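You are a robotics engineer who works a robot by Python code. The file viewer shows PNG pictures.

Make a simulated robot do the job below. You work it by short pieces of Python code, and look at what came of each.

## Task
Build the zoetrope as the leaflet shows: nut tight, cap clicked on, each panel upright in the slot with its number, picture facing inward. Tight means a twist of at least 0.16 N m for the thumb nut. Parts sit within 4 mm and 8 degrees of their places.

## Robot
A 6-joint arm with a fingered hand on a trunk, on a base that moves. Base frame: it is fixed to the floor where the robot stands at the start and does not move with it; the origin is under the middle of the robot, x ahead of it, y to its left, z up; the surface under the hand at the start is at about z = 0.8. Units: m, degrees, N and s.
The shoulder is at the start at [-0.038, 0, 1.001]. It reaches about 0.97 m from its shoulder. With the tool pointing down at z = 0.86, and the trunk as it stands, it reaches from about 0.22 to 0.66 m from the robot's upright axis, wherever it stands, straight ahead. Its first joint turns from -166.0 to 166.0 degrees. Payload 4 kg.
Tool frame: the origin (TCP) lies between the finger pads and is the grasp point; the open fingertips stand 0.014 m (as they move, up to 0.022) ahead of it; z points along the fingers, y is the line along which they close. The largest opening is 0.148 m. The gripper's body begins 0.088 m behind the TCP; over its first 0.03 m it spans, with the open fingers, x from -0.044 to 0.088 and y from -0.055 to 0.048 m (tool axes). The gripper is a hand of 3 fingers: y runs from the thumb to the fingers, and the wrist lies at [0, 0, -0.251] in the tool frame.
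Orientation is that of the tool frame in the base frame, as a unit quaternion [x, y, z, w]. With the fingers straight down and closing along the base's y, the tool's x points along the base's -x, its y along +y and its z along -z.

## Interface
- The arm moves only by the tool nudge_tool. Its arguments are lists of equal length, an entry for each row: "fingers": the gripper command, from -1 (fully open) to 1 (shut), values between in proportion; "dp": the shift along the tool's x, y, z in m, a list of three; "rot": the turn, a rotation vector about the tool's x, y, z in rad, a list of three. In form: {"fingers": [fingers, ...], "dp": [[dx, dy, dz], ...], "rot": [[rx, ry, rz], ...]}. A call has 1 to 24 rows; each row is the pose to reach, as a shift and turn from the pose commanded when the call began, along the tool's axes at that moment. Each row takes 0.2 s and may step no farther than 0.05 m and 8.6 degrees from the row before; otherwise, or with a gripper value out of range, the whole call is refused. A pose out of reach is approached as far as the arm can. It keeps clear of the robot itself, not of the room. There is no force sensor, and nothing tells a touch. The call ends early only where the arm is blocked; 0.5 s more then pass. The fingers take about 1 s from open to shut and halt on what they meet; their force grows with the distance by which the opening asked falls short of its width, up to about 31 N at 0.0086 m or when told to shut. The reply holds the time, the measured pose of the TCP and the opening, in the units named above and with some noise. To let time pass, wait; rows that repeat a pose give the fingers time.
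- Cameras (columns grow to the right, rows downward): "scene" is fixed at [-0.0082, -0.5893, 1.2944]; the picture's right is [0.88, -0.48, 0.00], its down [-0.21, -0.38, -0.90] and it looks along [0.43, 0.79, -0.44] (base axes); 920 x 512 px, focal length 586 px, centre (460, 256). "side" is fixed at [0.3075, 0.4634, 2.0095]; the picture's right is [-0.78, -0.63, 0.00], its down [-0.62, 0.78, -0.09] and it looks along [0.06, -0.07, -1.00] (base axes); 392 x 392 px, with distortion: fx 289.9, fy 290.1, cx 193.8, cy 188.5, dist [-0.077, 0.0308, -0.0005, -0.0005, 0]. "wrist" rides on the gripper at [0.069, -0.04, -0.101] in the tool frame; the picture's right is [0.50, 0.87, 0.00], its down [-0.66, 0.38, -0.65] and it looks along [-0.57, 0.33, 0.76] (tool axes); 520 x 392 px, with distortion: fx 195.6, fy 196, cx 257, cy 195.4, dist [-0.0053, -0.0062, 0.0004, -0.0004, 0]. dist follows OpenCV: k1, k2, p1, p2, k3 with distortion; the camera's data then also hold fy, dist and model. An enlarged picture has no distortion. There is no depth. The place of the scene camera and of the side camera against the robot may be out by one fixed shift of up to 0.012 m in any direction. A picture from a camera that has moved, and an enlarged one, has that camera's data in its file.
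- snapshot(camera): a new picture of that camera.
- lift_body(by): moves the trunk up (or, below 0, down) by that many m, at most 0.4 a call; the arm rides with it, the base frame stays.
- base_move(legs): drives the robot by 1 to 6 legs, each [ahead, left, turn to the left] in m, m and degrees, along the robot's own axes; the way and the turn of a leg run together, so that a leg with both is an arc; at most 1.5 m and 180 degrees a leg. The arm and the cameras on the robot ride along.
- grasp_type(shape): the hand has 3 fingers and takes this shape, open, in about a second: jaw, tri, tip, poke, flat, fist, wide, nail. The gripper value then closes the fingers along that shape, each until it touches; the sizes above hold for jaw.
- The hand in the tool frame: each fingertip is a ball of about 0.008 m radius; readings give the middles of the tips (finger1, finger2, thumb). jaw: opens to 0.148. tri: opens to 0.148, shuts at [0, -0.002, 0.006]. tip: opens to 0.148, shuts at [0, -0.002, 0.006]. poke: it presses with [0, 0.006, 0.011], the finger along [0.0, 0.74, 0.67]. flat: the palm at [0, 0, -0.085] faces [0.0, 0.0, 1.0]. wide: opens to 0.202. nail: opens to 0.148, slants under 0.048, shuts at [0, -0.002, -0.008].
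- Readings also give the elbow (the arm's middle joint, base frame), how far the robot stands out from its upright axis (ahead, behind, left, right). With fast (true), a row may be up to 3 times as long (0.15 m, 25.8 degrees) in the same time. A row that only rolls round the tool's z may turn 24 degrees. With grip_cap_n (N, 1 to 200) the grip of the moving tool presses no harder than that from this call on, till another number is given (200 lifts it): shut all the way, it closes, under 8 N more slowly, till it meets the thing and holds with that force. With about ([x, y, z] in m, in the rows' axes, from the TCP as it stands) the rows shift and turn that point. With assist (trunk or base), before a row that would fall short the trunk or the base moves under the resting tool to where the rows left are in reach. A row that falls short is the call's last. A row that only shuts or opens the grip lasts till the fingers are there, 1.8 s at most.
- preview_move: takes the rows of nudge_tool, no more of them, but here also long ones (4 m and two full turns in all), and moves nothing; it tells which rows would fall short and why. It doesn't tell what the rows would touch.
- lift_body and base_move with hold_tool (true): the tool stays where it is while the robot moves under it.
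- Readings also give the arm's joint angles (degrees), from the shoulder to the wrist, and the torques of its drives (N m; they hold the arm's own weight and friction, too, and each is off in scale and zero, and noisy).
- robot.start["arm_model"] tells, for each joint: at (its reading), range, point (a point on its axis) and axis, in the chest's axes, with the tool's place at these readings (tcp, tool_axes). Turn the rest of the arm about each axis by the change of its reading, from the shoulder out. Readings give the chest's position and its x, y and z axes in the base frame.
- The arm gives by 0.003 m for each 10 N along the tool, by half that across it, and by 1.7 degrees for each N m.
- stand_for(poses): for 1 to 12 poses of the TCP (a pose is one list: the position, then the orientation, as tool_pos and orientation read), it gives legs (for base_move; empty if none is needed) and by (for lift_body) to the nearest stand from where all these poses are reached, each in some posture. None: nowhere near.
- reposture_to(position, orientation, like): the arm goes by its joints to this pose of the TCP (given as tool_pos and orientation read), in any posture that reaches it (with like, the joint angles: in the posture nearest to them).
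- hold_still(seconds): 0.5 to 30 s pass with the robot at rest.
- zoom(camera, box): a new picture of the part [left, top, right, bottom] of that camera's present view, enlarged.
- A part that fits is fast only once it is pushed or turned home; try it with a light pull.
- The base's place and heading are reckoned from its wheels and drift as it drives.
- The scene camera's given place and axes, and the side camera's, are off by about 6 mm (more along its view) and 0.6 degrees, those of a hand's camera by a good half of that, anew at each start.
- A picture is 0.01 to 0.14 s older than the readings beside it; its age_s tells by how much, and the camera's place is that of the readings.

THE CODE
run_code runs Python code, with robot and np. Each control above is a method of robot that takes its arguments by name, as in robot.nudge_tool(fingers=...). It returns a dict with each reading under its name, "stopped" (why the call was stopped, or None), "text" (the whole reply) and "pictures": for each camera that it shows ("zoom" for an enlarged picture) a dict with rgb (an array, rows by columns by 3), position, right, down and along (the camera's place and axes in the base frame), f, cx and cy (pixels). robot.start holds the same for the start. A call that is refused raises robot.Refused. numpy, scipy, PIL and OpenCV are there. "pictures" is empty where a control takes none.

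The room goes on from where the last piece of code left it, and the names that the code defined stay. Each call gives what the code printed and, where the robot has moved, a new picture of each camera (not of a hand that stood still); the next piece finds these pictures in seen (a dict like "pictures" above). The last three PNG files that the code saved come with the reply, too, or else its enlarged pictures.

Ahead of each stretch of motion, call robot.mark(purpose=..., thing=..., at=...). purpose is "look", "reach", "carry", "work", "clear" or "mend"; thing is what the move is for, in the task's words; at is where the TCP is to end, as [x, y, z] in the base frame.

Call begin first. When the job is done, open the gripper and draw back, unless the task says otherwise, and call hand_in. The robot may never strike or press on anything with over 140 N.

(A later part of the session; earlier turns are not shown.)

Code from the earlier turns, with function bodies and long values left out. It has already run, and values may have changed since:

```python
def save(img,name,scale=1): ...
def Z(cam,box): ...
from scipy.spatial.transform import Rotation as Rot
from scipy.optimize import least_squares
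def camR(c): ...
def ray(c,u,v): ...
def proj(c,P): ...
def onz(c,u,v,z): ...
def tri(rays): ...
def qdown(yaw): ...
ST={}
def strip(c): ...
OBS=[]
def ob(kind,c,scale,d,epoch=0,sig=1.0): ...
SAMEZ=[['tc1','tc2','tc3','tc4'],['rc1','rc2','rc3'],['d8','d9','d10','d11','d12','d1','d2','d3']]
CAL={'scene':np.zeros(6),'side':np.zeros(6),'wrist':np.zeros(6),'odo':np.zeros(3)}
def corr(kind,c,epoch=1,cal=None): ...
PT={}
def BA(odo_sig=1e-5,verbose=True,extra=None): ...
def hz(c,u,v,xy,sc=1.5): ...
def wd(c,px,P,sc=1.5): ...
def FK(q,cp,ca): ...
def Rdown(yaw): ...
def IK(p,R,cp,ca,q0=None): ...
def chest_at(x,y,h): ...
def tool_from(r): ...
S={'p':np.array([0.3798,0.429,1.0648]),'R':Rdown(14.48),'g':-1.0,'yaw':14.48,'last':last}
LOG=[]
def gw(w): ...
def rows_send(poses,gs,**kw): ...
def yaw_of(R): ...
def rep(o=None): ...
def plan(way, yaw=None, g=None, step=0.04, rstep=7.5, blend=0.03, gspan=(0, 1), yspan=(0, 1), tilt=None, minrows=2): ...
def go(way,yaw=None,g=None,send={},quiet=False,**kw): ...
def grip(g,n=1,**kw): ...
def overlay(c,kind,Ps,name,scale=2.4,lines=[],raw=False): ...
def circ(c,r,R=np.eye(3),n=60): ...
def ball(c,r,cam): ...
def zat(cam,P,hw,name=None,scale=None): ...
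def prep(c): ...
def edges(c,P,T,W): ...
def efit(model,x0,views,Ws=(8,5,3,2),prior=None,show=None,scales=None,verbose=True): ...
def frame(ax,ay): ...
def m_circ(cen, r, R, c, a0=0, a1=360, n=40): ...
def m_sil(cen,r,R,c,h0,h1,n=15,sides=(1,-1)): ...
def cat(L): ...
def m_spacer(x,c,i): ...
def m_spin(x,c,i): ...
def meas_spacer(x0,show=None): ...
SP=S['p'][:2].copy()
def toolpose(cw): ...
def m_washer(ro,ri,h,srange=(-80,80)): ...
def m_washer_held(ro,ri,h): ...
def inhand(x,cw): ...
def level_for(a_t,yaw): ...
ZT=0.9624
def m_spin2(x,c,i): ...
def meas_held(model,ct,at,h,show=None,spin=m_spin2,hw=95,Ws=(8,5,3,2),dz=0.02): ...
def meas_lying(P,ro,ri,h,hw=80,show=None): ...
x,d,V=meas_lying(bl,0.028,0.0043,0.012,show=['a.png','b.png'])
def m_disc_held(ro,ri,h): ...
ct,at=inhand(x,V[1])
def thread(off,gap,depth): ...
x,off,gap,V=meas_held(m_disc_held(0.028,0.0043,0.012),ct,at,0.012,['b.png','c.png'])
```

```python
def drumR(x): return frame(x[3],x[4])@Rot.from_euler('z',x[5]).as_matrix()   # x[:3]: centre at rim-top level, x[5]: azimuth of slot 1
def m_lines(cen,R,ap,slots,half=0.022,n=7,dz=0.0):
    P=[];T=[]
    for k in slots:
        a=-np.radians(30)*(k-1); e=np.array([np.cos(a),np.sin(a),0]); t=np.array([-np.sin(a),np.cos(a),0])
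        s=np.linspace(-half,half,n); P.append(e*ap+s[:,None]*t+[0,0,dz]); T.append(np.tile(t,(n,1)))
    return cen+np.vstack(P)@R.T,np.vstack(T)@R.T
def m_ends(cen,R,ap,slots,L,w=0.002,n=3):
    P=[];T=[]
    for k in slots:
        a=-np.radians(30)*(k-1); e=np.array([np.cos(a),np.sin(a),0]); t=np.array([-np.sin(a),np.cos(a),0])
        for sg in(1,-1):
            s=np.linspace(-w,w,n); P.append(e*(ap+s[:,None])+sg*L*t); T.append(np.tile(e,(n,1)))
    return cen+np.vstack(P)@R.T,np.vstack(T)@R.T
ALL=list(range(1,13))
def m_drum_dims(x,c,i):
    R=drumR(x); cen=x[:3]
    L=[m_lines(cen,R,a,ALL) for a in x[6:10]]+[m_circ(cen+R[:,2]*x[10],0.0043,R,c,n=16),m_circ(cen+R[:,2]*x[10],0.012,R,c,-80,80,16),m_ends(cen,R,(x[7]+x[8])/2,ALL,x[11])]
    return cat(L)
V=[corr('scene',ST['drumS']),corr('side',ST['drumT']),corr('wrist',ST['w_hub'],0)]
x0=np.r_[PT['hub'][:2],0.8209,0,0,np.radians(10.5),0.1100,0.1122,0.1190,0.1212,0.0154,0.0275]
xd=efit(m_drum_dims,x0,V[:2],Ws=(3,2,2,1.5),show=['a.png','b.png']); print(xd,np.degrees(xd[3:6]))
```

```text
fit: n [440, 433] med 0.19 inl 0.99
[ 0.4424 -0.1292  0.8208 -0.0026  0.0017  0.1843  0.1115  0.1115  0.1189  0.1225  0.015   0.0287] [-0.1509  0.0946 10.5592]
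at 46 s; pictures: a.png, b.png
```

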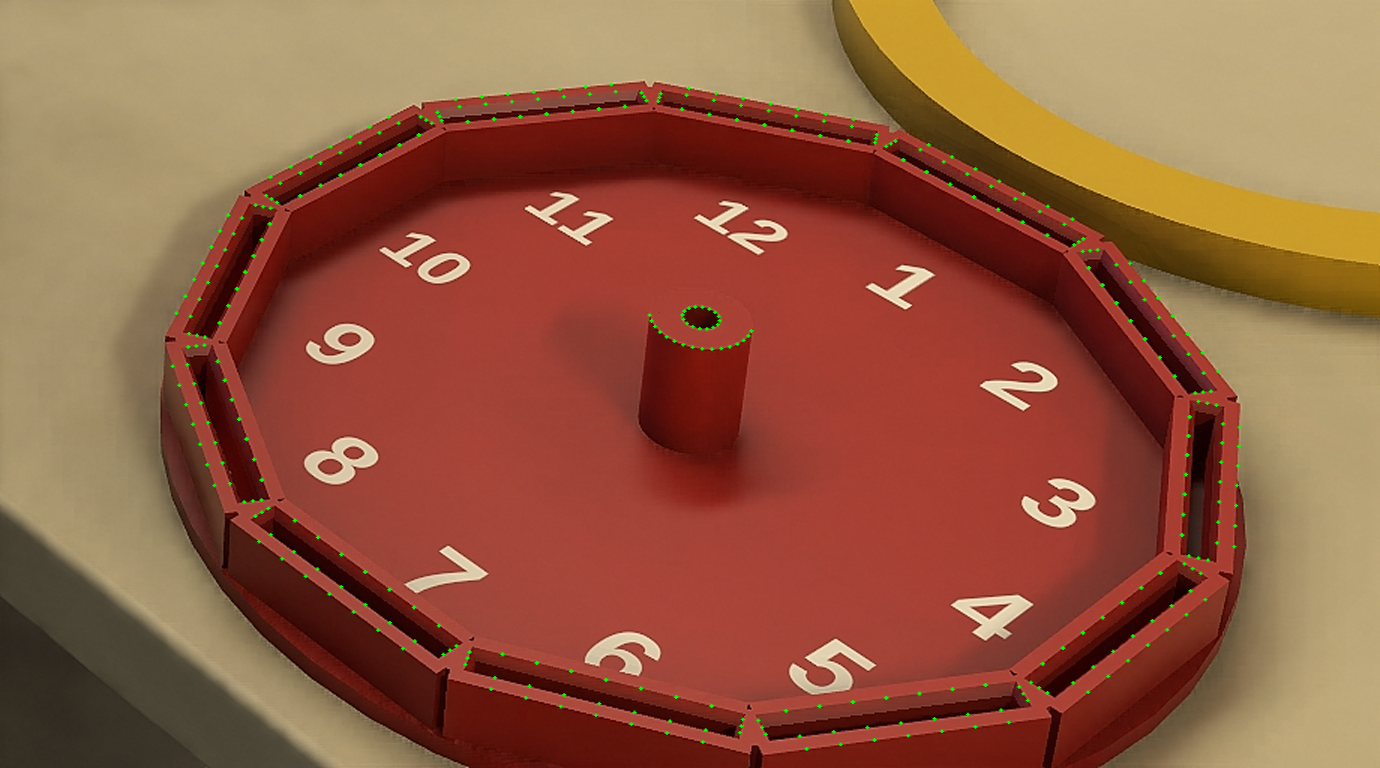

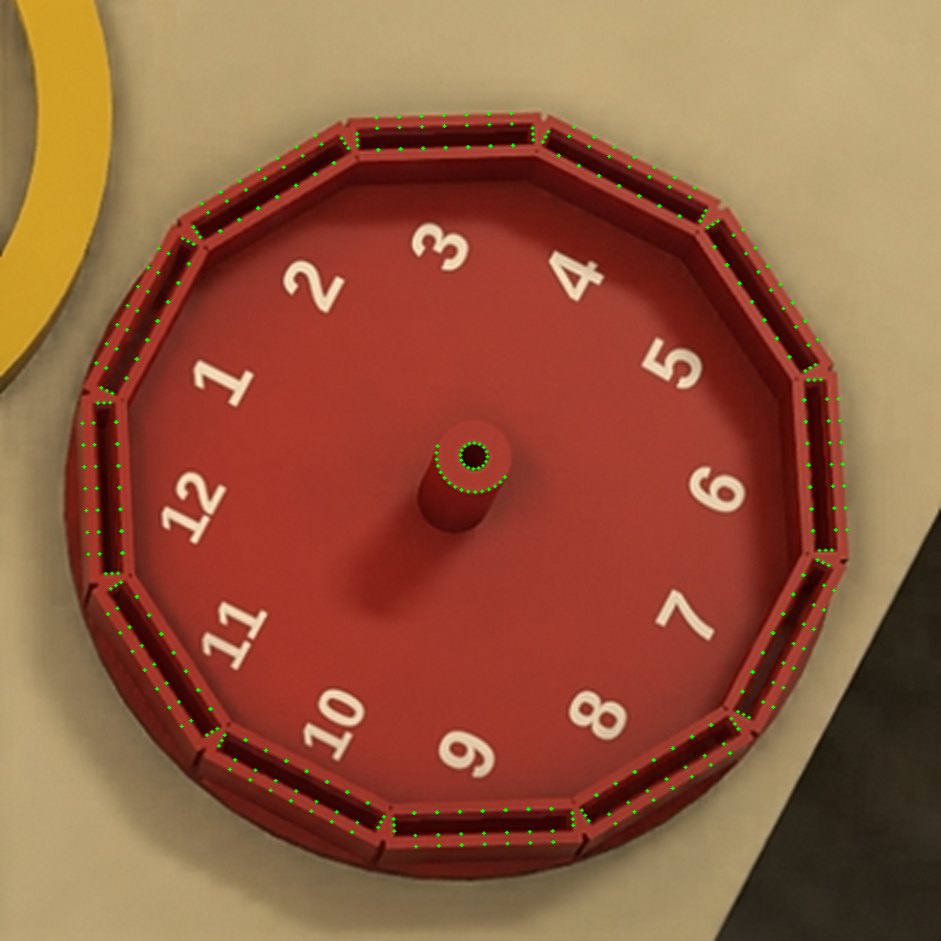

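```python
x0=xd.copy(); x0[6]=0.108
xd=efit(m_drum_dims,x0,V[:2],Ws=(2,2,1.5)); print(xd)
DD=xd[6:].copy()
def m_drum(x,c,i):
    return m_drum_dims(np.r_[x[:6],DD],c,i)
hub=xd[:3]+[0,0,DD[4]]; t=hub+np.array([-0.0015,0.001,-0.0006])
robot.mark(purpose='reach',thing='drum',at=[hub[0],hub[1],0.832])
o=go([[SP[0],SP[1],1.02],[0.42,-0.02,0.97],[t[0],t[1],0.91],[t[0],t[1],0.858]],yaw=-95,g=gw(0.045),blend=[0.035,0.08,0.03],gspan=(0.35,0.8),yspan=(0.2,0.8))
def m_hub(x,c,i):
    R=frame(x[3],x[4]); cen=x[:3]
    return cat([m_circ(cen,0.012,R,c,-85,85,24),m_circ(cen,0.0043,R,c,n=24),m_sil(cen,0.012,R,c,-0.026,-0.004,10)])
a=zat('wrist',hub,80); b=zat('scene',hub,77); V=[corr('scene',b),corr('wrist',a)]
x=efit(m_hub,np.r_[hub,0,0],V,prior=np.array([1,1,1,1e-4,1e-4]),show=['a.png','b.png'],Ws=(12,8,5,3,2)); pt,Rt=toolpose(V[1]); d=x[:3]-pt
print(x,d*1000,(pt-S['p'])*1000)
```

```text
fit: n [438, 433] med 0.17 inl 0.99
[ 0.4424 -0.1292  0.8208 -0.0024  0.0015  0.1844  0.1078  0.1115  0.1189  0.1225  0.015   0.0287]
t 50.0 cmd [ 0.4409 -0.1282  0.858 ] err mm [-0.5 -3.5  0.8] rot err [-0.08 -0.08 -0.11] w 0.0436 None
  q [60.4, 28.6, 0.0, 92.6, 12.1, 53.7, -47.6] tau [2.68, -18.63, -0.05, -6.59, -0.07, 0.12, -0.03] chest [0.0186, 0.2343, 1.0058] tips [[0.0264, 0.0147, 0.0057], [-0.026, 0.0154, 0.0064], [-0.0002, -0.0299, 0.0056]]
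fit: n [68, 27] med 0.25 inl 0.87
[ 0.4421 -0.1298  0.8362 -0.      0.    ] [  0.5273   2.2501 -22.2478] [ 0.6309 -3.7959  0.441 ]
at 50 s; pictures: scene, wrist, side, a.png, b.png
```

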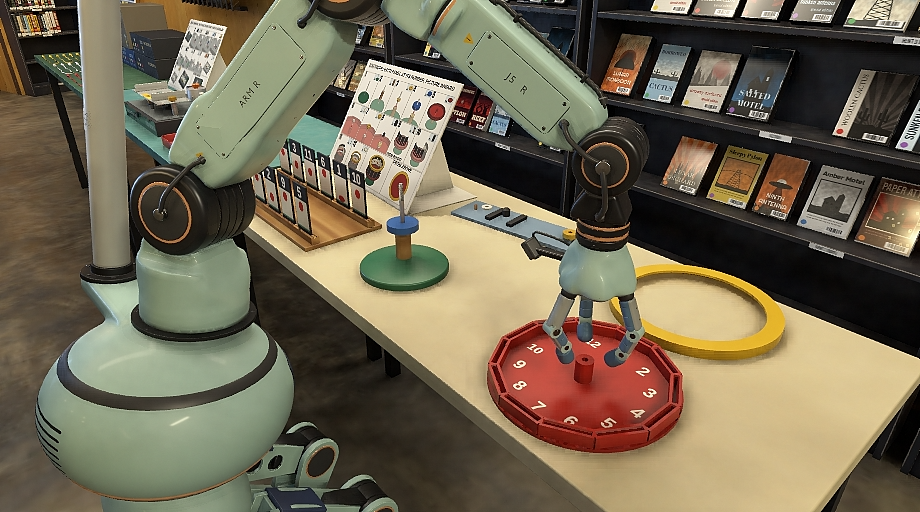

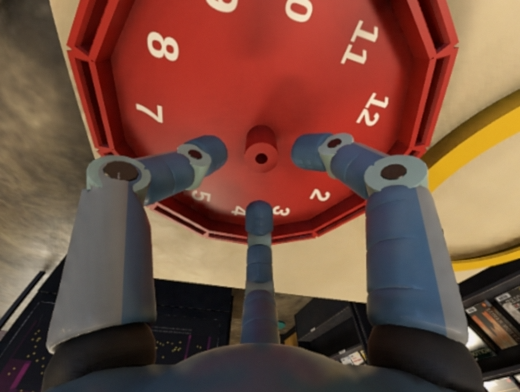

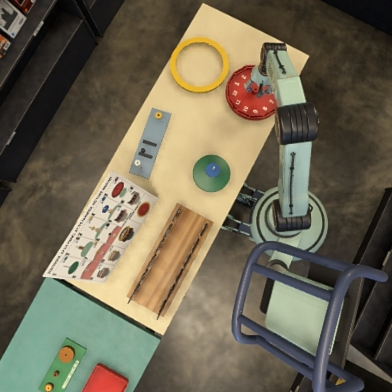

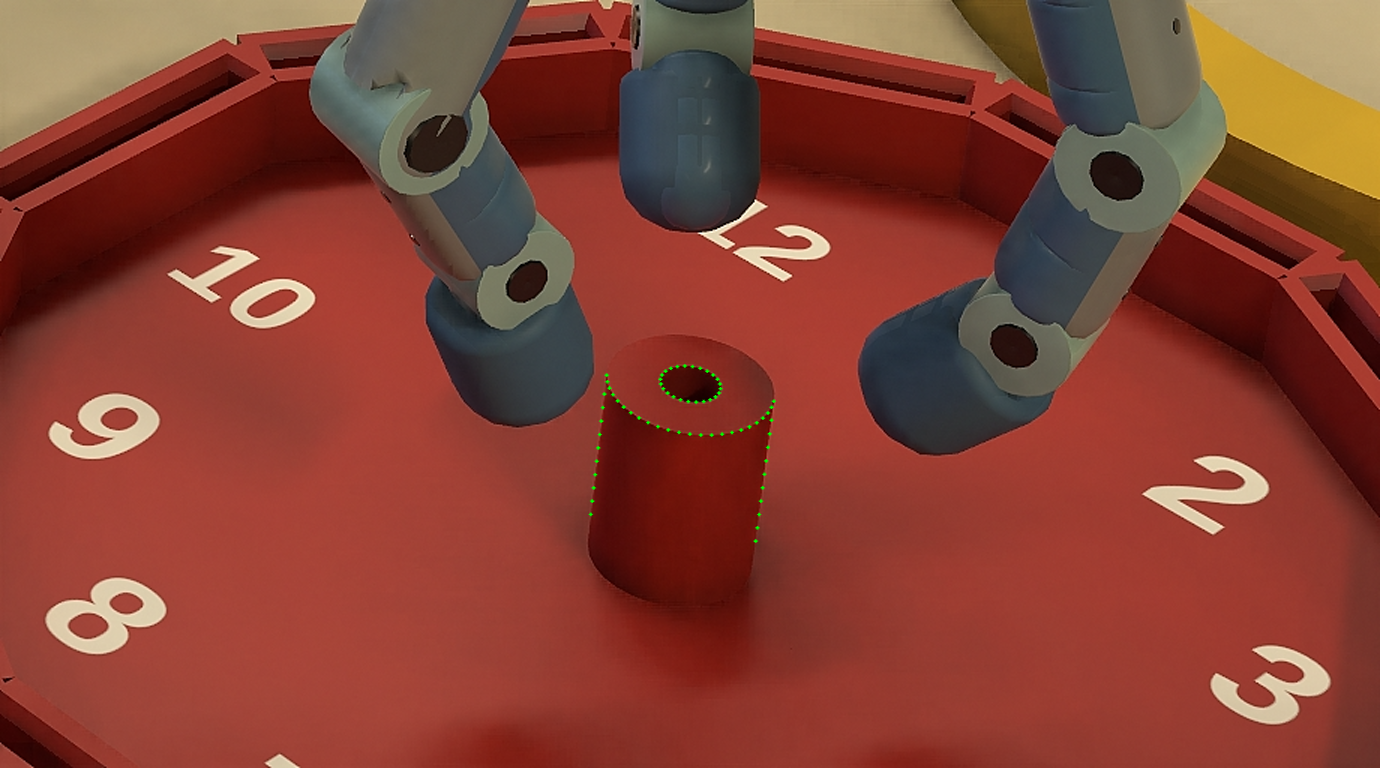

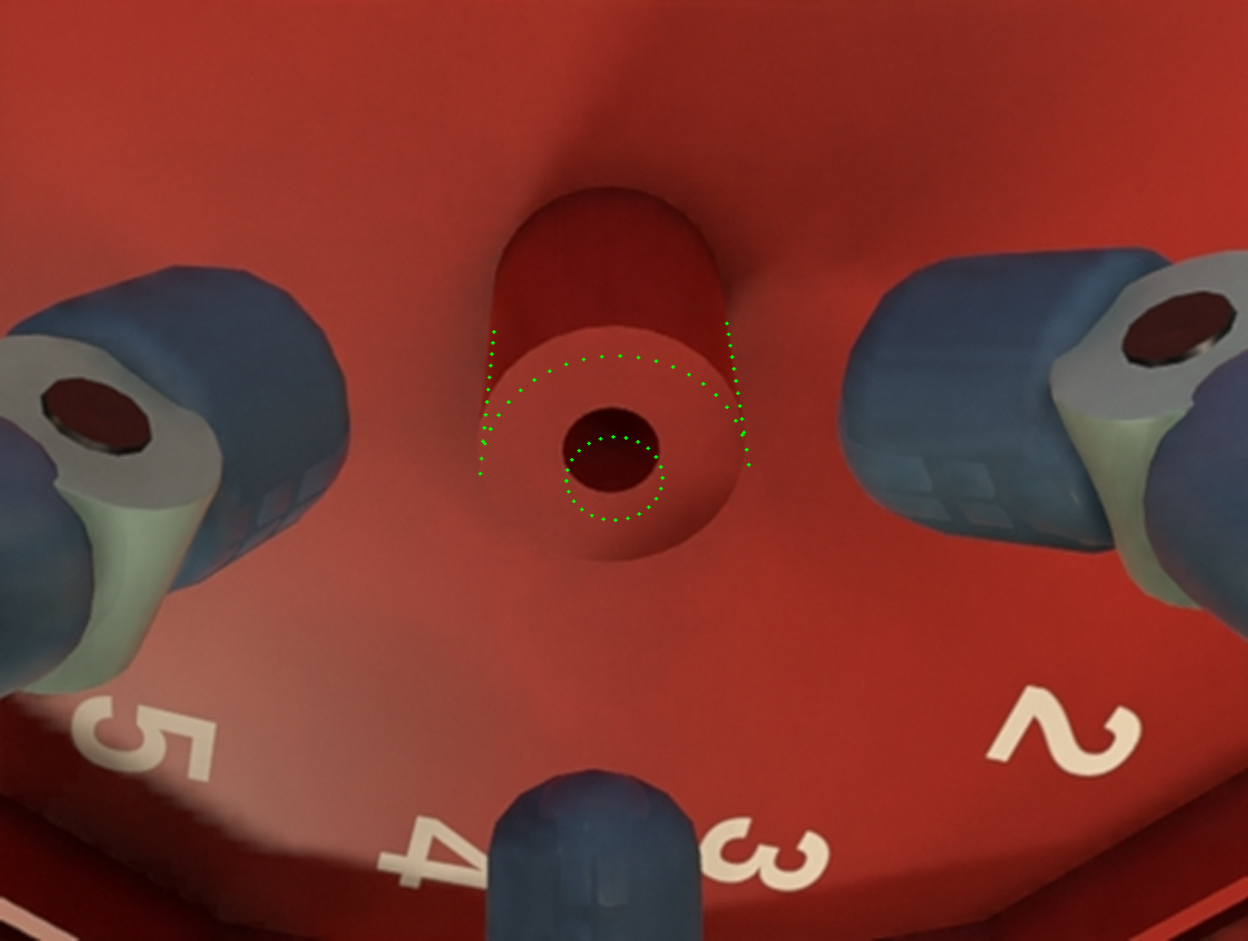

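```python
ST['w7']=a; ST['s7']=b
p0=onz(V[1],611/2.4,450/2.4,0.8362)
x=efit(m_hub,np.r_[p0,0,0],V[1:],prior=np.array([1,1,1,1e-4,1e-4]),show=['a.png']); d=x[:3]-pt; print(x,d*1000)
ST['w7b']=Z('wrist',[40,0,260,165]); ST['w7c']=Z('wrist',[260,0,480,165]); save(ST['w7b']['rgb'],'b.png',2.4); save(ST['w7c']['rgb'],'c.png',2.4)
for p,R,o,cams in LOG[6:]:
    pf,Rf=tool_from(o); print(p,((pf-p)*1000).round(1),((np.array(o['tool_pos'])-p)*1000).round(1),np.degrees(Rot.from_matrix(Rf@R.T).as_rotvec()).round(2))
```

```text
fit: n [68] med 0.11 inl 0.97
[ 0.4412 -0.1285  0.8339 -0.     -0.    ] [ -0.3909   3.5513 -24.5279]
[0.3656 0.2746 0.882 ] [-0.8 -1.8 -0.6] [-0.8 -2.3 -0.3] [ 0.02 -0.09  0.05]
[0.3656 0.2746 0.882 ] [-0.8 -1.8 -0.5] [-1.  -2.4  0. ] [ 0.03 -0.1   0.05]
[0.6623 0.3404 0.845 ] [-2.1 -0.3 -0.3] [-1.1 -0.5  0. ] [-0.14  0.12  0.38]
[0.6629 0.3404 0.8165] [-0.3 -0.7 -0.2] [1.3 0.1 0.9] [-0.16  0.02  0.43]
[0.6629 0.3404 0.8135] [-1.2 -0.9 -0.5] [0.8 0.7 0.4] [-0.16  0.03  0.32]
[0.6629 0.3404 0.812 ] [-0.2 -0.7  2.4] [0.3 0.7 3.5] [-0.13 -0.2   0.43]
[0.6629 0.3404 0.832 ] [-2.4 -0.7 -1. ] [-1.8  0.2  0.3] [-0.14  0.02  0.45]
[0.3683 0.2739 0.9665] [-1.3 -1.3 -1.8] [-0.7 -0.7 -0.5] [0.04 0.33 0.28]
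[0.3681 0.2758 0.957 ] [-1.2 -1.9 -0.9] [-0.7 -1.2  0.2] [-0.03  0.37  0.29]
[0.3685 0.275  0.8842] [-1.1 -1.7 -0.8] [-0.3 -0.6 -0.1] [ 0.18 -0.18  0.39]
[0.5543 0.1025 0.838 ] [-0.5 -0.2  0. ] [0.6 0.1 1. ] [-0.06  0.16  0.19]
[0.5537 0.1025 0.8128] [-0.  -0.8  1.3] [0.1 0.  1.3] [-0.1  -0.06  0.2 ]
[0.5537 0.1025 0.8128] [0.6 0.1 1.7] [0.3 0.1 1.7] [ 0.02 -0.33  0.29]
[0.3659 0.2746 0.9827] [-1.4 -0.5 -1.2] [-1.6  0.4 -0.2] [-0.03  0.11  0.12]
[0.3658 0.2733 0.9705] [-1.7 -1.4 -1. ] [-1.5 -0.6 -0.2] [0.07 0.09 0.09]
[0.3658 0.2739 0.8957] [-0.8 -2.4  0.2] [ 0.6 -1.6  1.7] [0.04 0.09 0.01]
[0.3658 0.2739 0.8957] [-0.7 -2.5  0.2] [ 0.7 -1.9  1.9] [0.05 0.09 0.11]
[ 0.4409 -0.1282  0.858 ] [-0.4 -3.1  1. ] [-0.5 -3.5  0.8] [-0.11  0.   -0.04]
at 50 s; pictures: a.png, b.png, c.png
```

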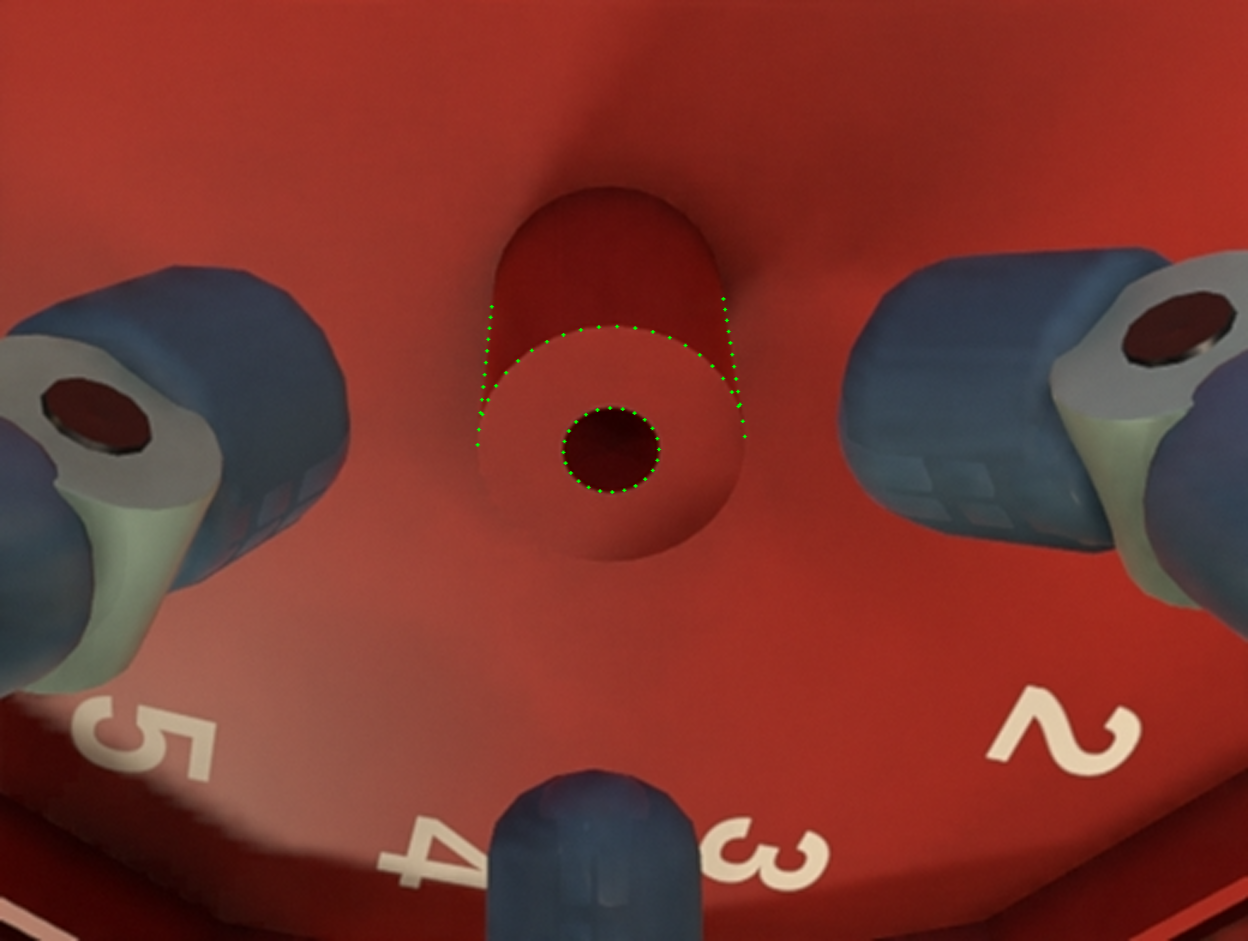

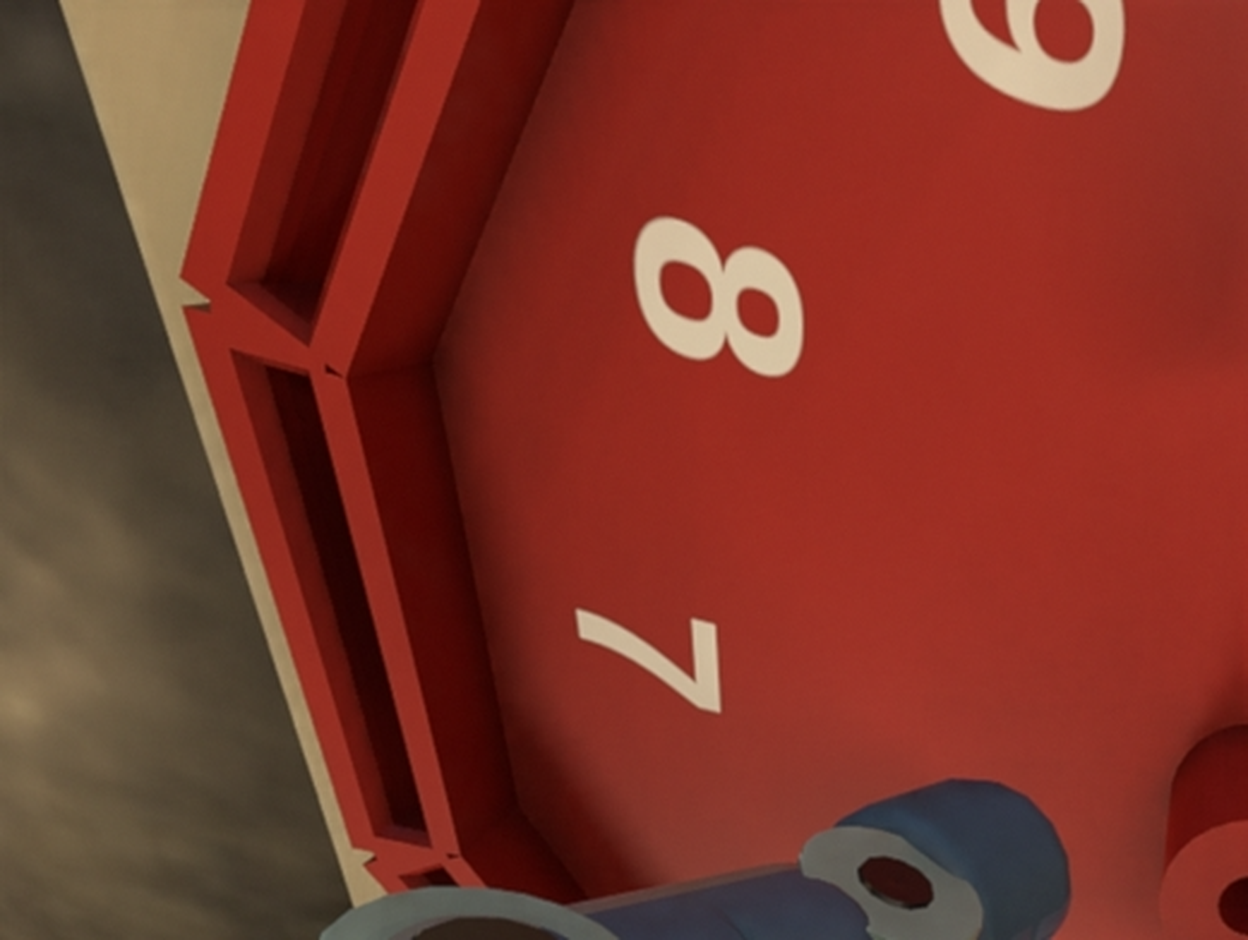

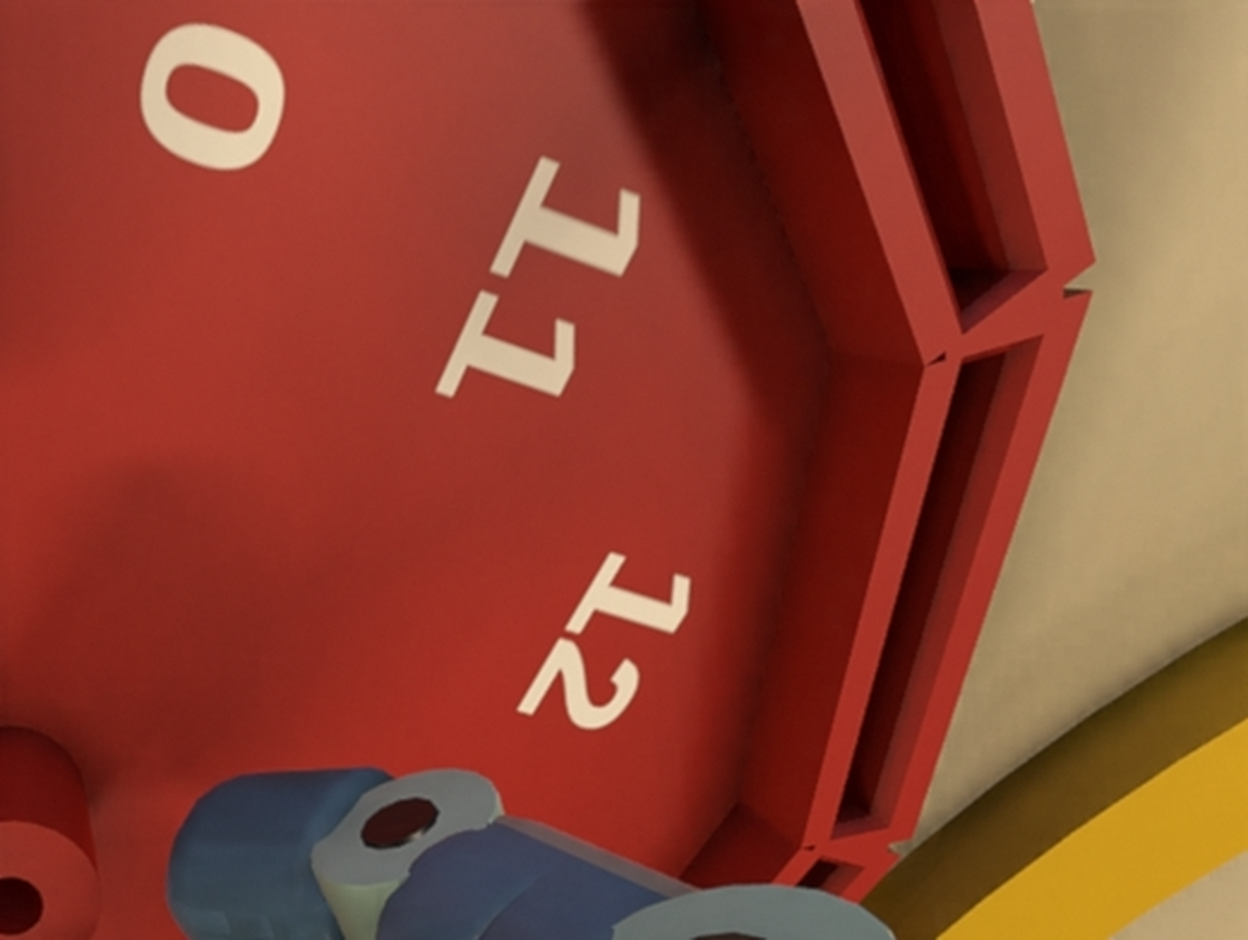

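```python
VW=[corr('wrist',ST[k]) for k in ['w7','w7b','w7c']]
x0=xd[:6].copy(); x0[:3]+=x[:3]-hub
xw7=efit(m_drum,x0,VW,Ws=(8,5,3,2),show=[None,'b.png','c.png']); print(xw7,xd[:6],(xw7[:3]-xd[:3])*1000,np.degrees(xw7[3:]-xd[3:6]))
# shared model points as observations
def drum_pts(x):
    R=drumR(x); P={'hub':x[:3]+R[:,2]*DD[4]}
    for k in ALL:
        a=-np.radians(30)*(k-1); P['sl%d'%k]=x[:3]+R@np.array([np.cos(a),np.sin(a),0])*0.1152
    return P
VS=[corr('scene',ST['drumS']),corr('side',ST['drumT'])]
xs_=efit(m_drum,xd[:6],VS[:1],Ws=(2,1.5)); xt_=efit(m_drum,xd[:6],VS[1:],Ws=(2,1.5),prior=np.array([1,1,.002,.003,.003,1]))
use=['hub','sl7','sl8','sl11','sl12']
OBS[:]=[o for o in OBS if not (o[4][0]=='d' and o[0]!='wrist' and False)]
ob('scene',ST['drumS'],1,{k:proj(VS[0],drum_pts(xs_)[k]) for k in use},sig=0.5); ob('side',ST['drumT'],1,{k:proj(VS[1],drum_pts(xt_)[k]) for k in use},sig=0.5)
ob('wrist',ST['w7'],1,{k:proj(VW[0],drum_pts(xw7)[k]) for k in use},epoch=1,sig=2)
SAMEZ.append(use[1:])
CAL_old={k:v.copy() for k,v in CAL.items()}; PT_old={k:v.copy() for k,v in PT.items()}
BA(odo_sig=0.015,verbose=False); print(CAL); print(CAL_old); print({k:((PT[k]-PT_old[k])*1000).round(1) for k in ['hub','sptop','spbot','nut','ww','p1a','p5a','rc3']})
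```

```text
fit: n [36, 66, 68] med 0.16 inl 0.95
[ 0.4411 -0.1283  0.8192  0.0017  0.0012  0.1786] [ 0.4424 -0.1292  0.8208 -0.0024  0.0015  0.1844] [-1.369   0.9058 -1.5524] [ 0.2342 -0.0141 -0.3291]
fit: n [438] med 0.1 inl 1.0
fit: n [433] med 0.17 inl 1.0
{'scene': array([ 0.0006,  0.0015,  0.0088,  0.0171, -0.0112, -0.0037]), 'side': array([ 0.0006, -0.0003,  0.0118, -0.0056,  0.0011, -0.0038]), 'wrist': array([-0.0014,  0.0026,  0.0092, -0.0036,  0.0038, -0.0019]), 'odo': array([-0.002 , -0.0013, -0.0117])}
{'scene': array([ 0.0041, -0.0001,  0.0086,  0.0171, -0.008 , -0.0016]), 'side': array([ 0.0028,  0.0011,  0.0125, -0.0053, -0.0013, -0.0009]), 'wrist': array([-0.0009,  0.002 ,  0.0093, -0.0022,  0.0037, -0.0007]), 'odo': array([-0.0008, -0.0034, -0.0089])}
{'hub': array([-1.2,  0.6, -0.7]), 'sptop': array([-0.4,  0.2,  0.4]), 'spbot': array([-0.4,  0.2,  0.6]), 'nut': array([-0.3, -0.6, -0.1]), 'ww': array([ 0.3, -0.5,  0.1]), 'p1a': array([ 0.4, -0.4,  0.6]), 'p5a': array([0.3, 0. , 0.6]), 'rc3': array([1.8, 0.4, 0.7])}
at 50 s; pictures: b.png, c.png
```

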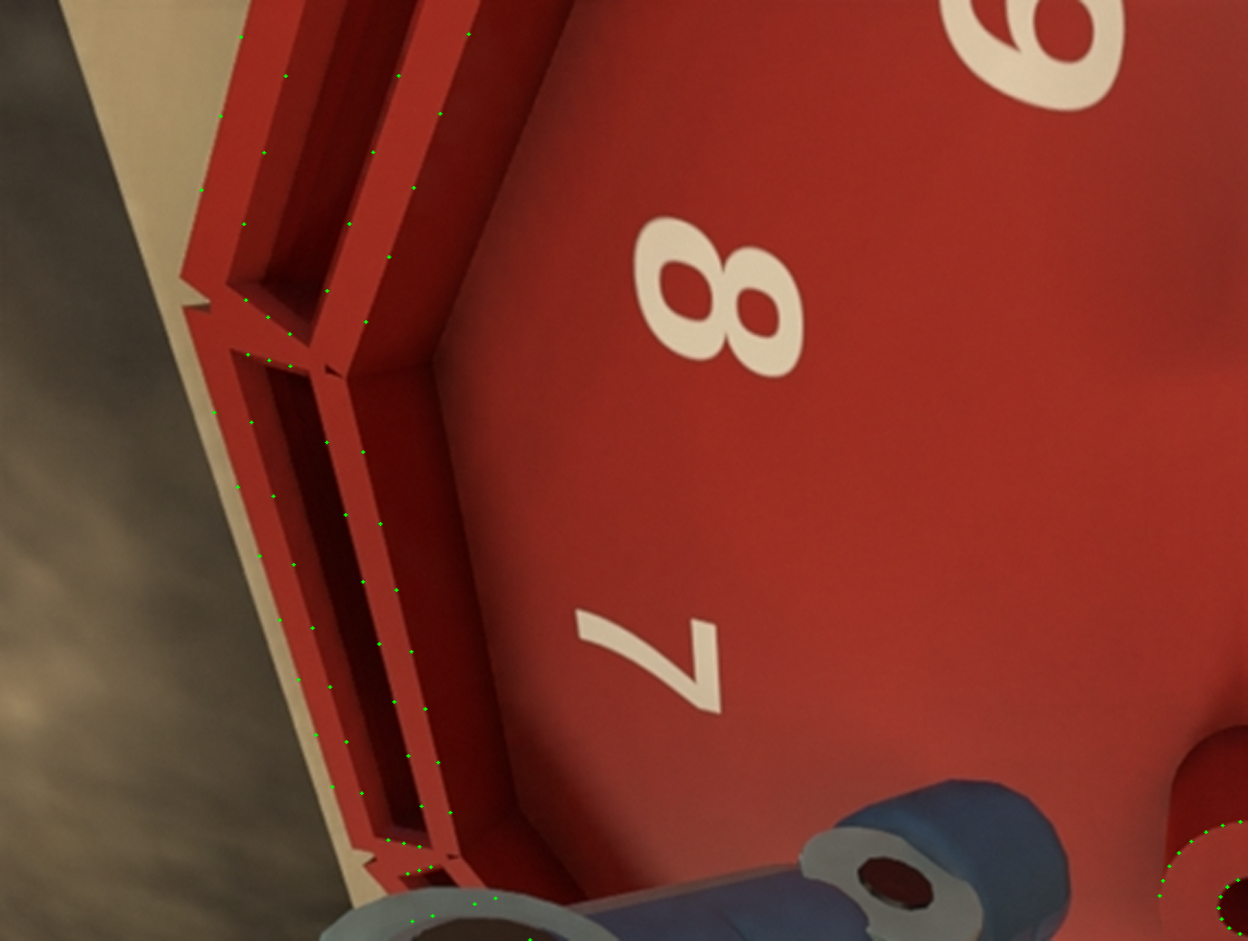

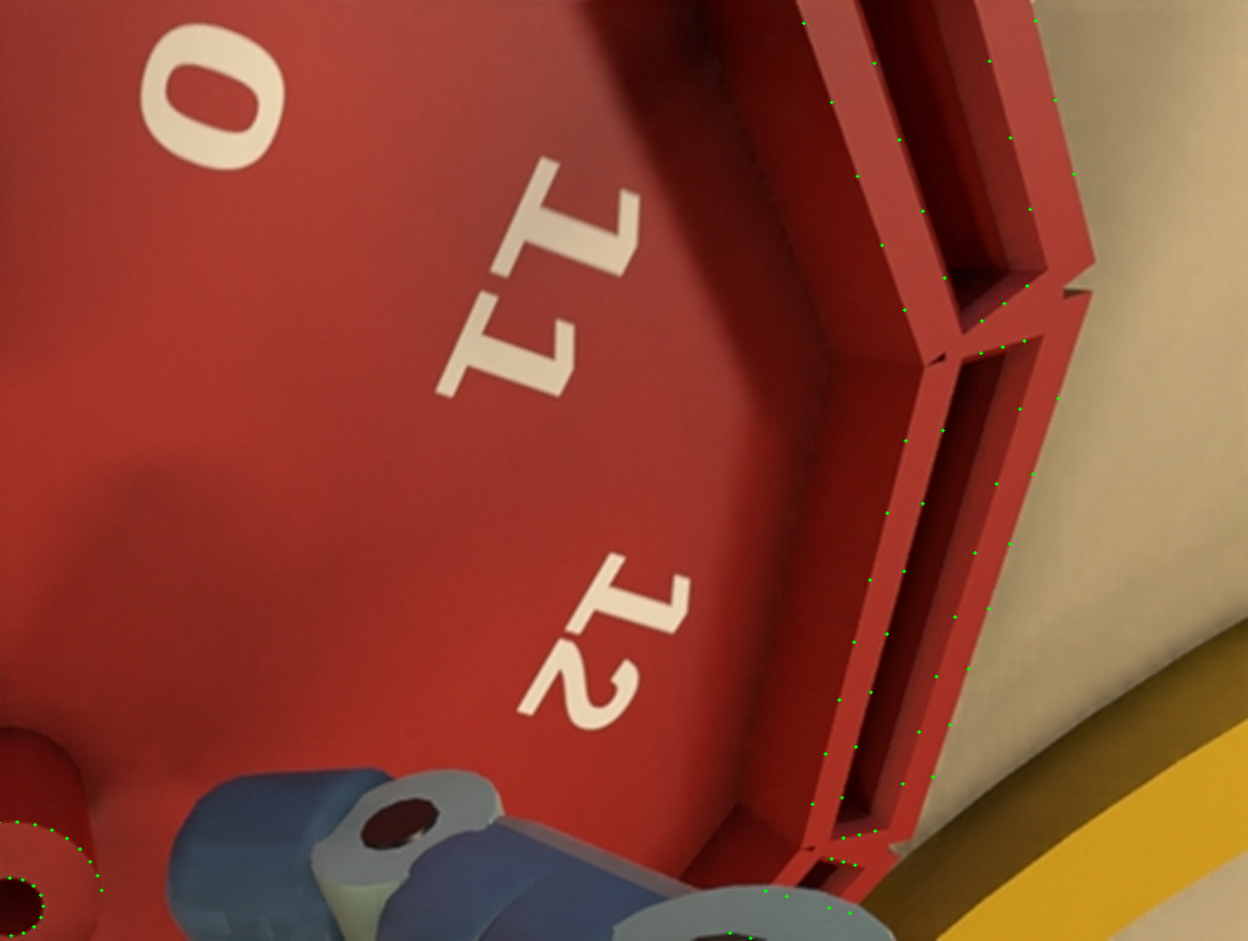

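```python
RCT=Rot.from_matrix([camR(corr('wrist',ST[k]))@Rot.from_rotvec(e).as_matrix()@Rdown(y) for k,y,e in [('w3',-80.15,[0,-.001,0]),('w4',-80.15,[0,-.002,0]),('w5',-80.15,[0,-.002,0]),('w6',-99.5,[-.002,0,.006]),('w7',-95,[-.001,0,-.001])]]).mean().as_matrix()
ST['spS']=zat('scene',PT['sptop']-[0,0,0.04],77); ST['spT']=zat('side',PT['sptop']-[0,0,0.04],33)
V=[corr('scene',ST['spS']),corr('side',ST['spT'])]
def m_stack(x,c,i):
    cen=np.array([x[0],x[1],x[2]]); I=np.eye(3)
    if i==0: return cat([m_sil(cen,0.004,I,c,-0.062,-0.033,25),m_circ(cen,0.0028,I,c,120,240,8)])
    return cat([m_circ(cen,0.0028,I,c,n=16),m_circ(np.r_[x[3:5],x[2]-0.0705],0.028,I,c,n=40)])
xk=efit(m_stack,np.r_[PT['sptop'],PT['sptop'][:2]],V,Ws=(3,2,1.5),show=[None,'a.png']); print(xk,PT['sptop'])
SPT=xk[:3].copy()
robot.mark(purpose='reach',thing='drum',at=[hub[0],hub[1],0.831])
o=go([S['p']+[d[0],d[1],-0.012],S['p']+[d[0],d[1],-0.0275]],g=gw(0.038),step=0.012,blend=0.005)
o=grip(1.0,grip_cap_n=30)
robot.mark(purpose='carry',thing='drum',at=[SP[0],SP[1],0.925])
o=go([S['p']+[0,0,0.04]],step=0.012)
b=zat('scene',S['p']-[0,0,0.02],135,'b.png'); a=zat('wrist',S['p'],110,'c.png')
```

```text
fit: n [57, 51] med 0.16 inl 0.99
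[0.3666 0.2731 0.9639 0.3662 0.2729] [0.3665 0.2731 0.9634]
t 51.1 cmd [ 0.4406 -0.1247  0.8305] err mm [-0.7 -0.1 -0.2] rot err [-0.   -0.   -0.11] w 0.036 None
  q [59.5, 30.4, 0.0, 94.8, 12.7, 49.7, -47.8] tau [3.08, -19.75, -0.34, -5.94, 0.04, -0.08, -0.05] chest [0.0186, 0.2343, 1.0058] tips [[0.0232, 0.0131, 0.0061], [-0.0234, 0.0139, 0.0063], [0.0007, -0.0268, 0.0069]]
t 53.0 cmd [ 0.4406 -0.1247  0.8305] err mm [ 0.9 -0.2  0. ] rot err [-0.08 -0.08 -0.11] w 0.0157 None
  q [59.4, 30.6, 0.0, 94.6, 12.7, 49.7, -47.7] tau [3.06, -20.57, 0.19, -7.24, -0.03, 0.05, 0.01] chest [0.0188, 0.2341, 1.0058] tips [[0.0136, 0.0063, 0.0054], [-0.016, 0.0093, 0.0061], [0.0005, -0.0141, 0.0062]]
t 54.9 cmd [ 0.4406 -0.1247  0.8705] err mm [ 0.5 -1.5  1.8] rot err [-0.   -0.   -0.11] w 0.0154 None
  q [60.3, 27.2, 0.0, 92.8, 11.9, 55.0, -47.2] tau [3.19, -20.52, 0.13, -7.76, -0.04, 0.04, -0.03] chest [0.0188, 0.2341, 1.0058] tips [[0.011, 0.008, 0.0053], [-0.0171, 0.009, 0.0058], [0.0003, -0.0126, 0.005]]
at 55 s; pictures: scene, wrist, side, a.png, b.png, c.png
```

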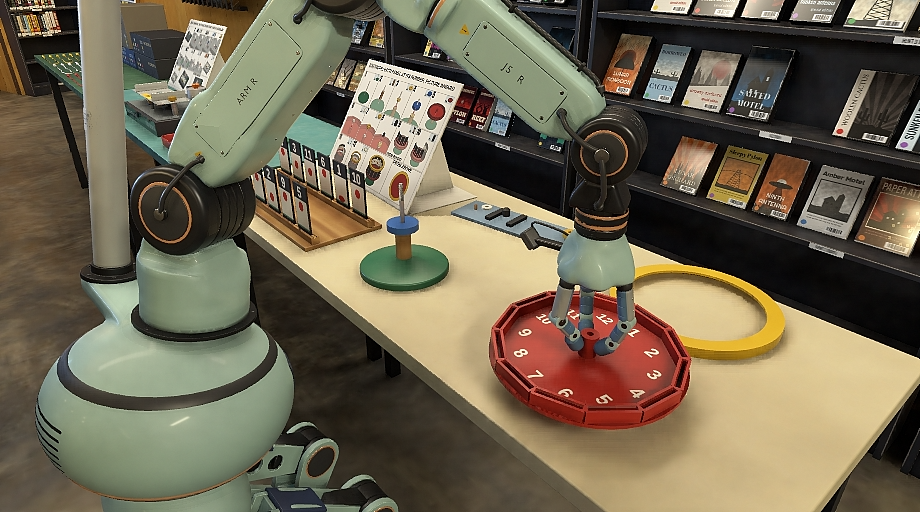

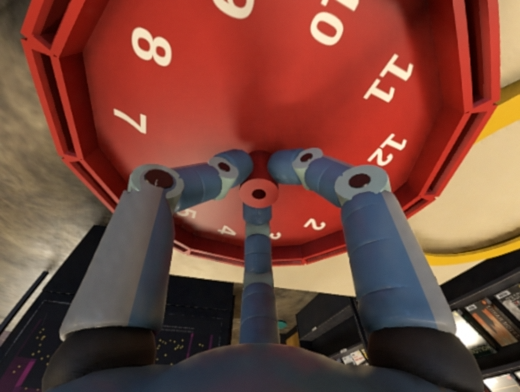

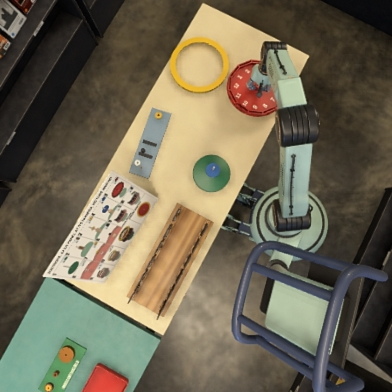

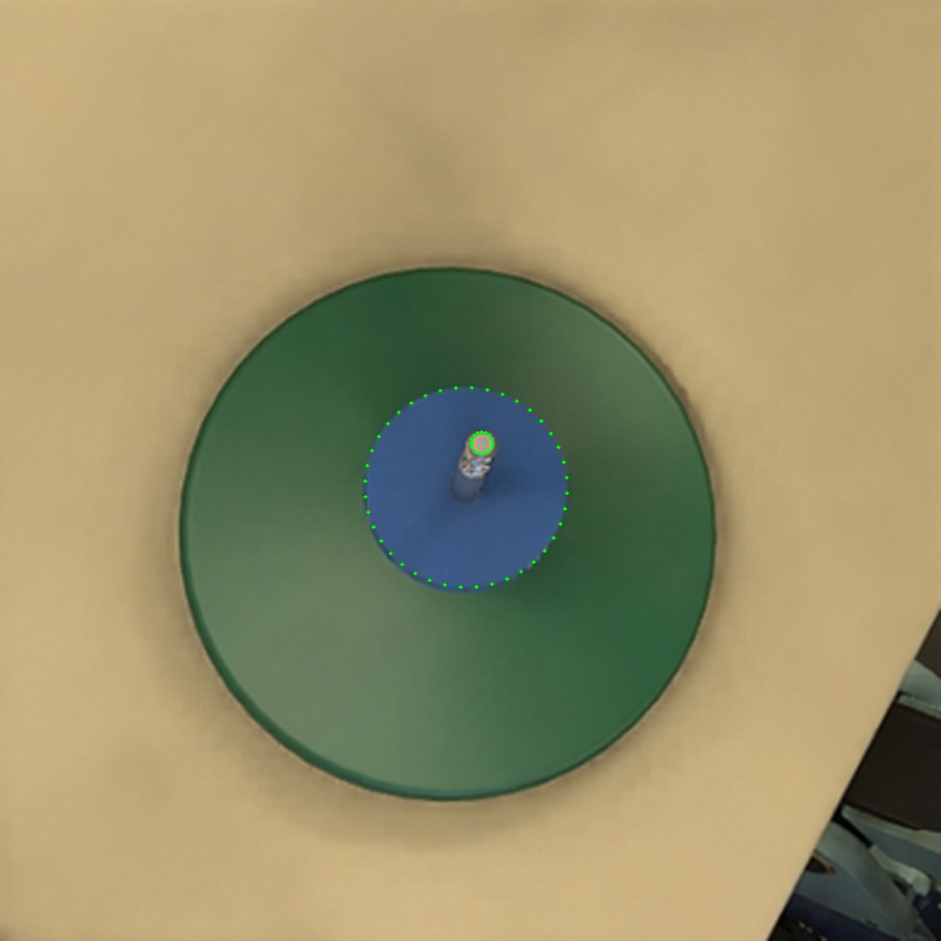

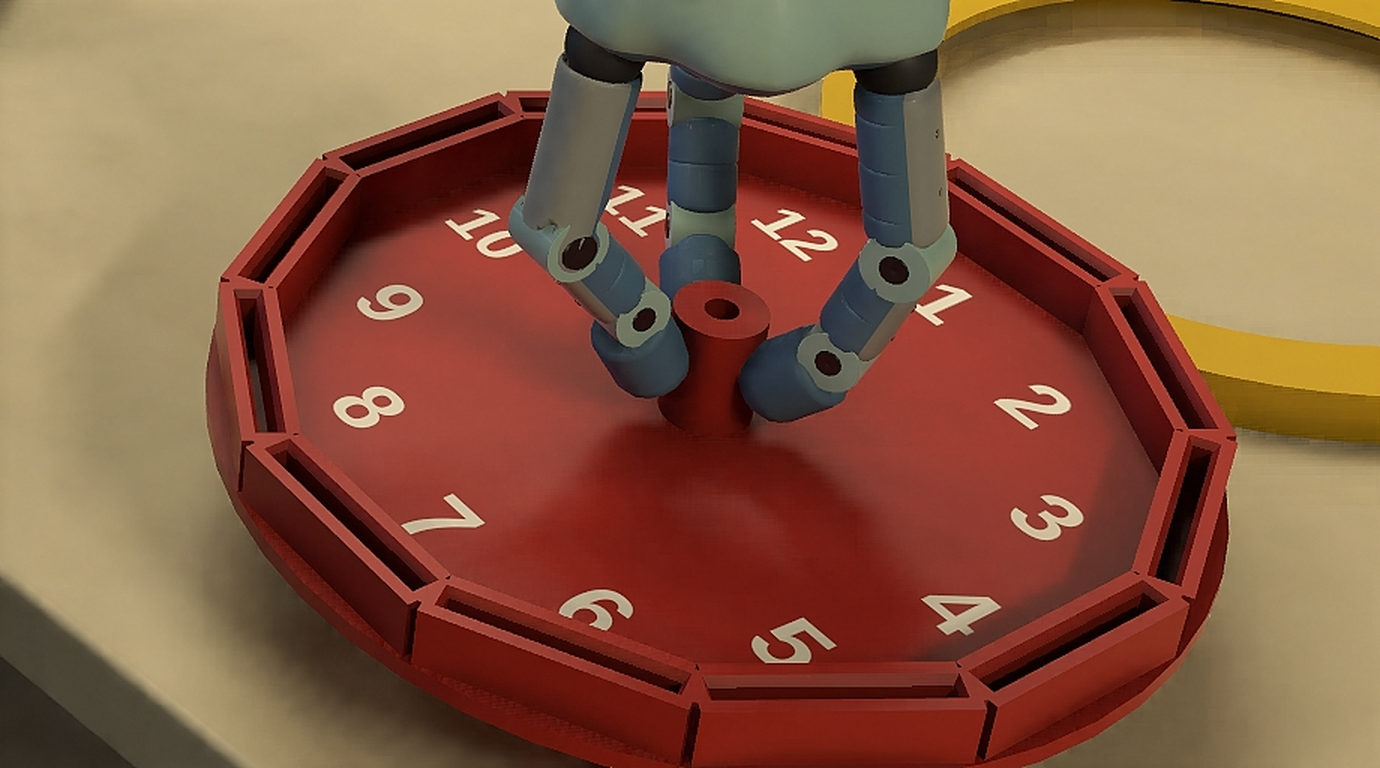

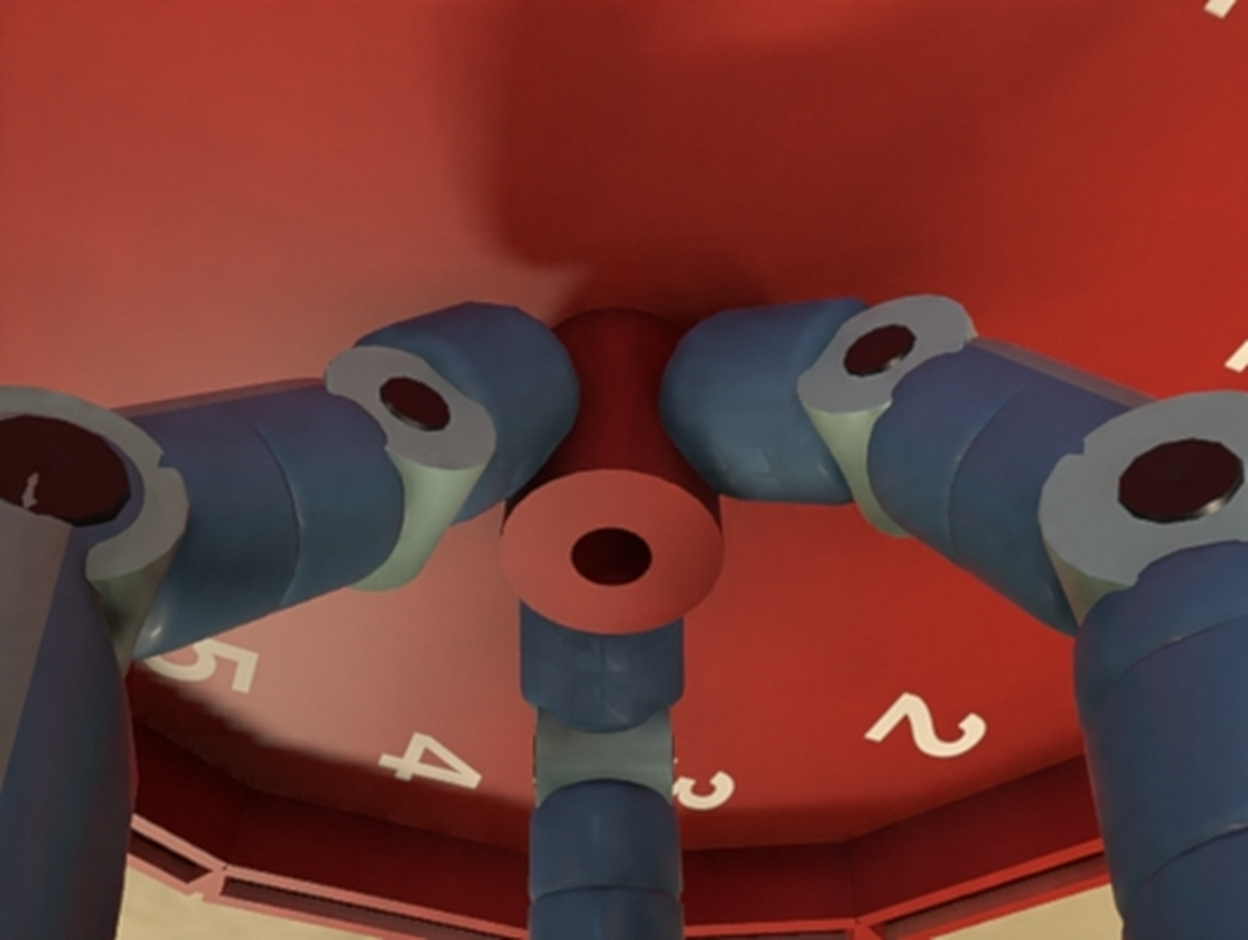

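```python
def fit_drum_pts(c,d,scale,x0):
    # d: corner index k (between slot k and k+1) -> pixel ; 'hub' -> pixel
    def P(x,k):
        R=drumR(x)
        if k=='hub': return x[:3]+R[:,2]*DD[4]
        a=-np.radians(30)*(k-1+0.5); return x[:3]+R@np.array([np.cos(a),np.sin(a),0])*0.1125
    s=least_squares(lambda x:np.concatenate([proj(c,P(x,k))-(np.array(u)+.5)/scale+.5 for k,u in d.items()]),x0,x_scale=1e-3); return s.x
cs=corr('scene',b)
x0=fit_drum_pts(cs,{'hub':(721,309),9:(356,175),8:(270,288),7:(297,434),6:(446,578),5:(697,664),4:(959,665),3:(1136,573),2:(1177,430),1:(1100,285),10:(519,116)},1.5,np.r_[S['p']-[0,0,0.011],0,0,0.1])
print(x0,np.degrees(x0[3:]))
t_=zat('side',x0[:3],36)
V=[cs,corr('side',t_)]
xq=efit(m_drum,x0,V,Ws=(4,3,2,1.5),show=['a.png','b.png']); print(xq,np.degrees(xq[3:]))
wv=[corr('wrist',z) for z in [a,Z('wrist',[10,0,230,165]),Z('wrist',[290,0,510,165])]]
xqw=efit(m_drum,xq,wv,Ws=(10,6,3,2)); print(xqw,np.degrees(xqw[3:]))
pt,Rt=toolpose(wv[0]); print('hub top in tool',Rt.T@(xqw[:3]+drumR(xqw)[:,2]*DD[4]-pt),'axis',Rt.T@drumR(xqw)[:,2])
```

```text
[ 0.4397 -0.1328  0.8643  0.0538  0.0018  0.0517] [3.0811 0.1055 2.9628]
fit: n [409, 300] med 0.15 inl 0.98
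[ 0.4419 -0.1307  0.8622  0.0547 -0.0001  0.0497] [ 3.1359 -0.006   2.8493]
fit: n [93, 47, 47] med 0.19 inl 0.99
[ 0.4419 -0.13    0.8625  0.0592 -0.0003  0.0545] [ 3.3939 -0.0155  3.1233]
hub top in tool [-0.0033  0.0011 -0.0057] axis [-0.0598  0.0043 -0.9982]
at 55 s; pictures: a.png, b.png
```

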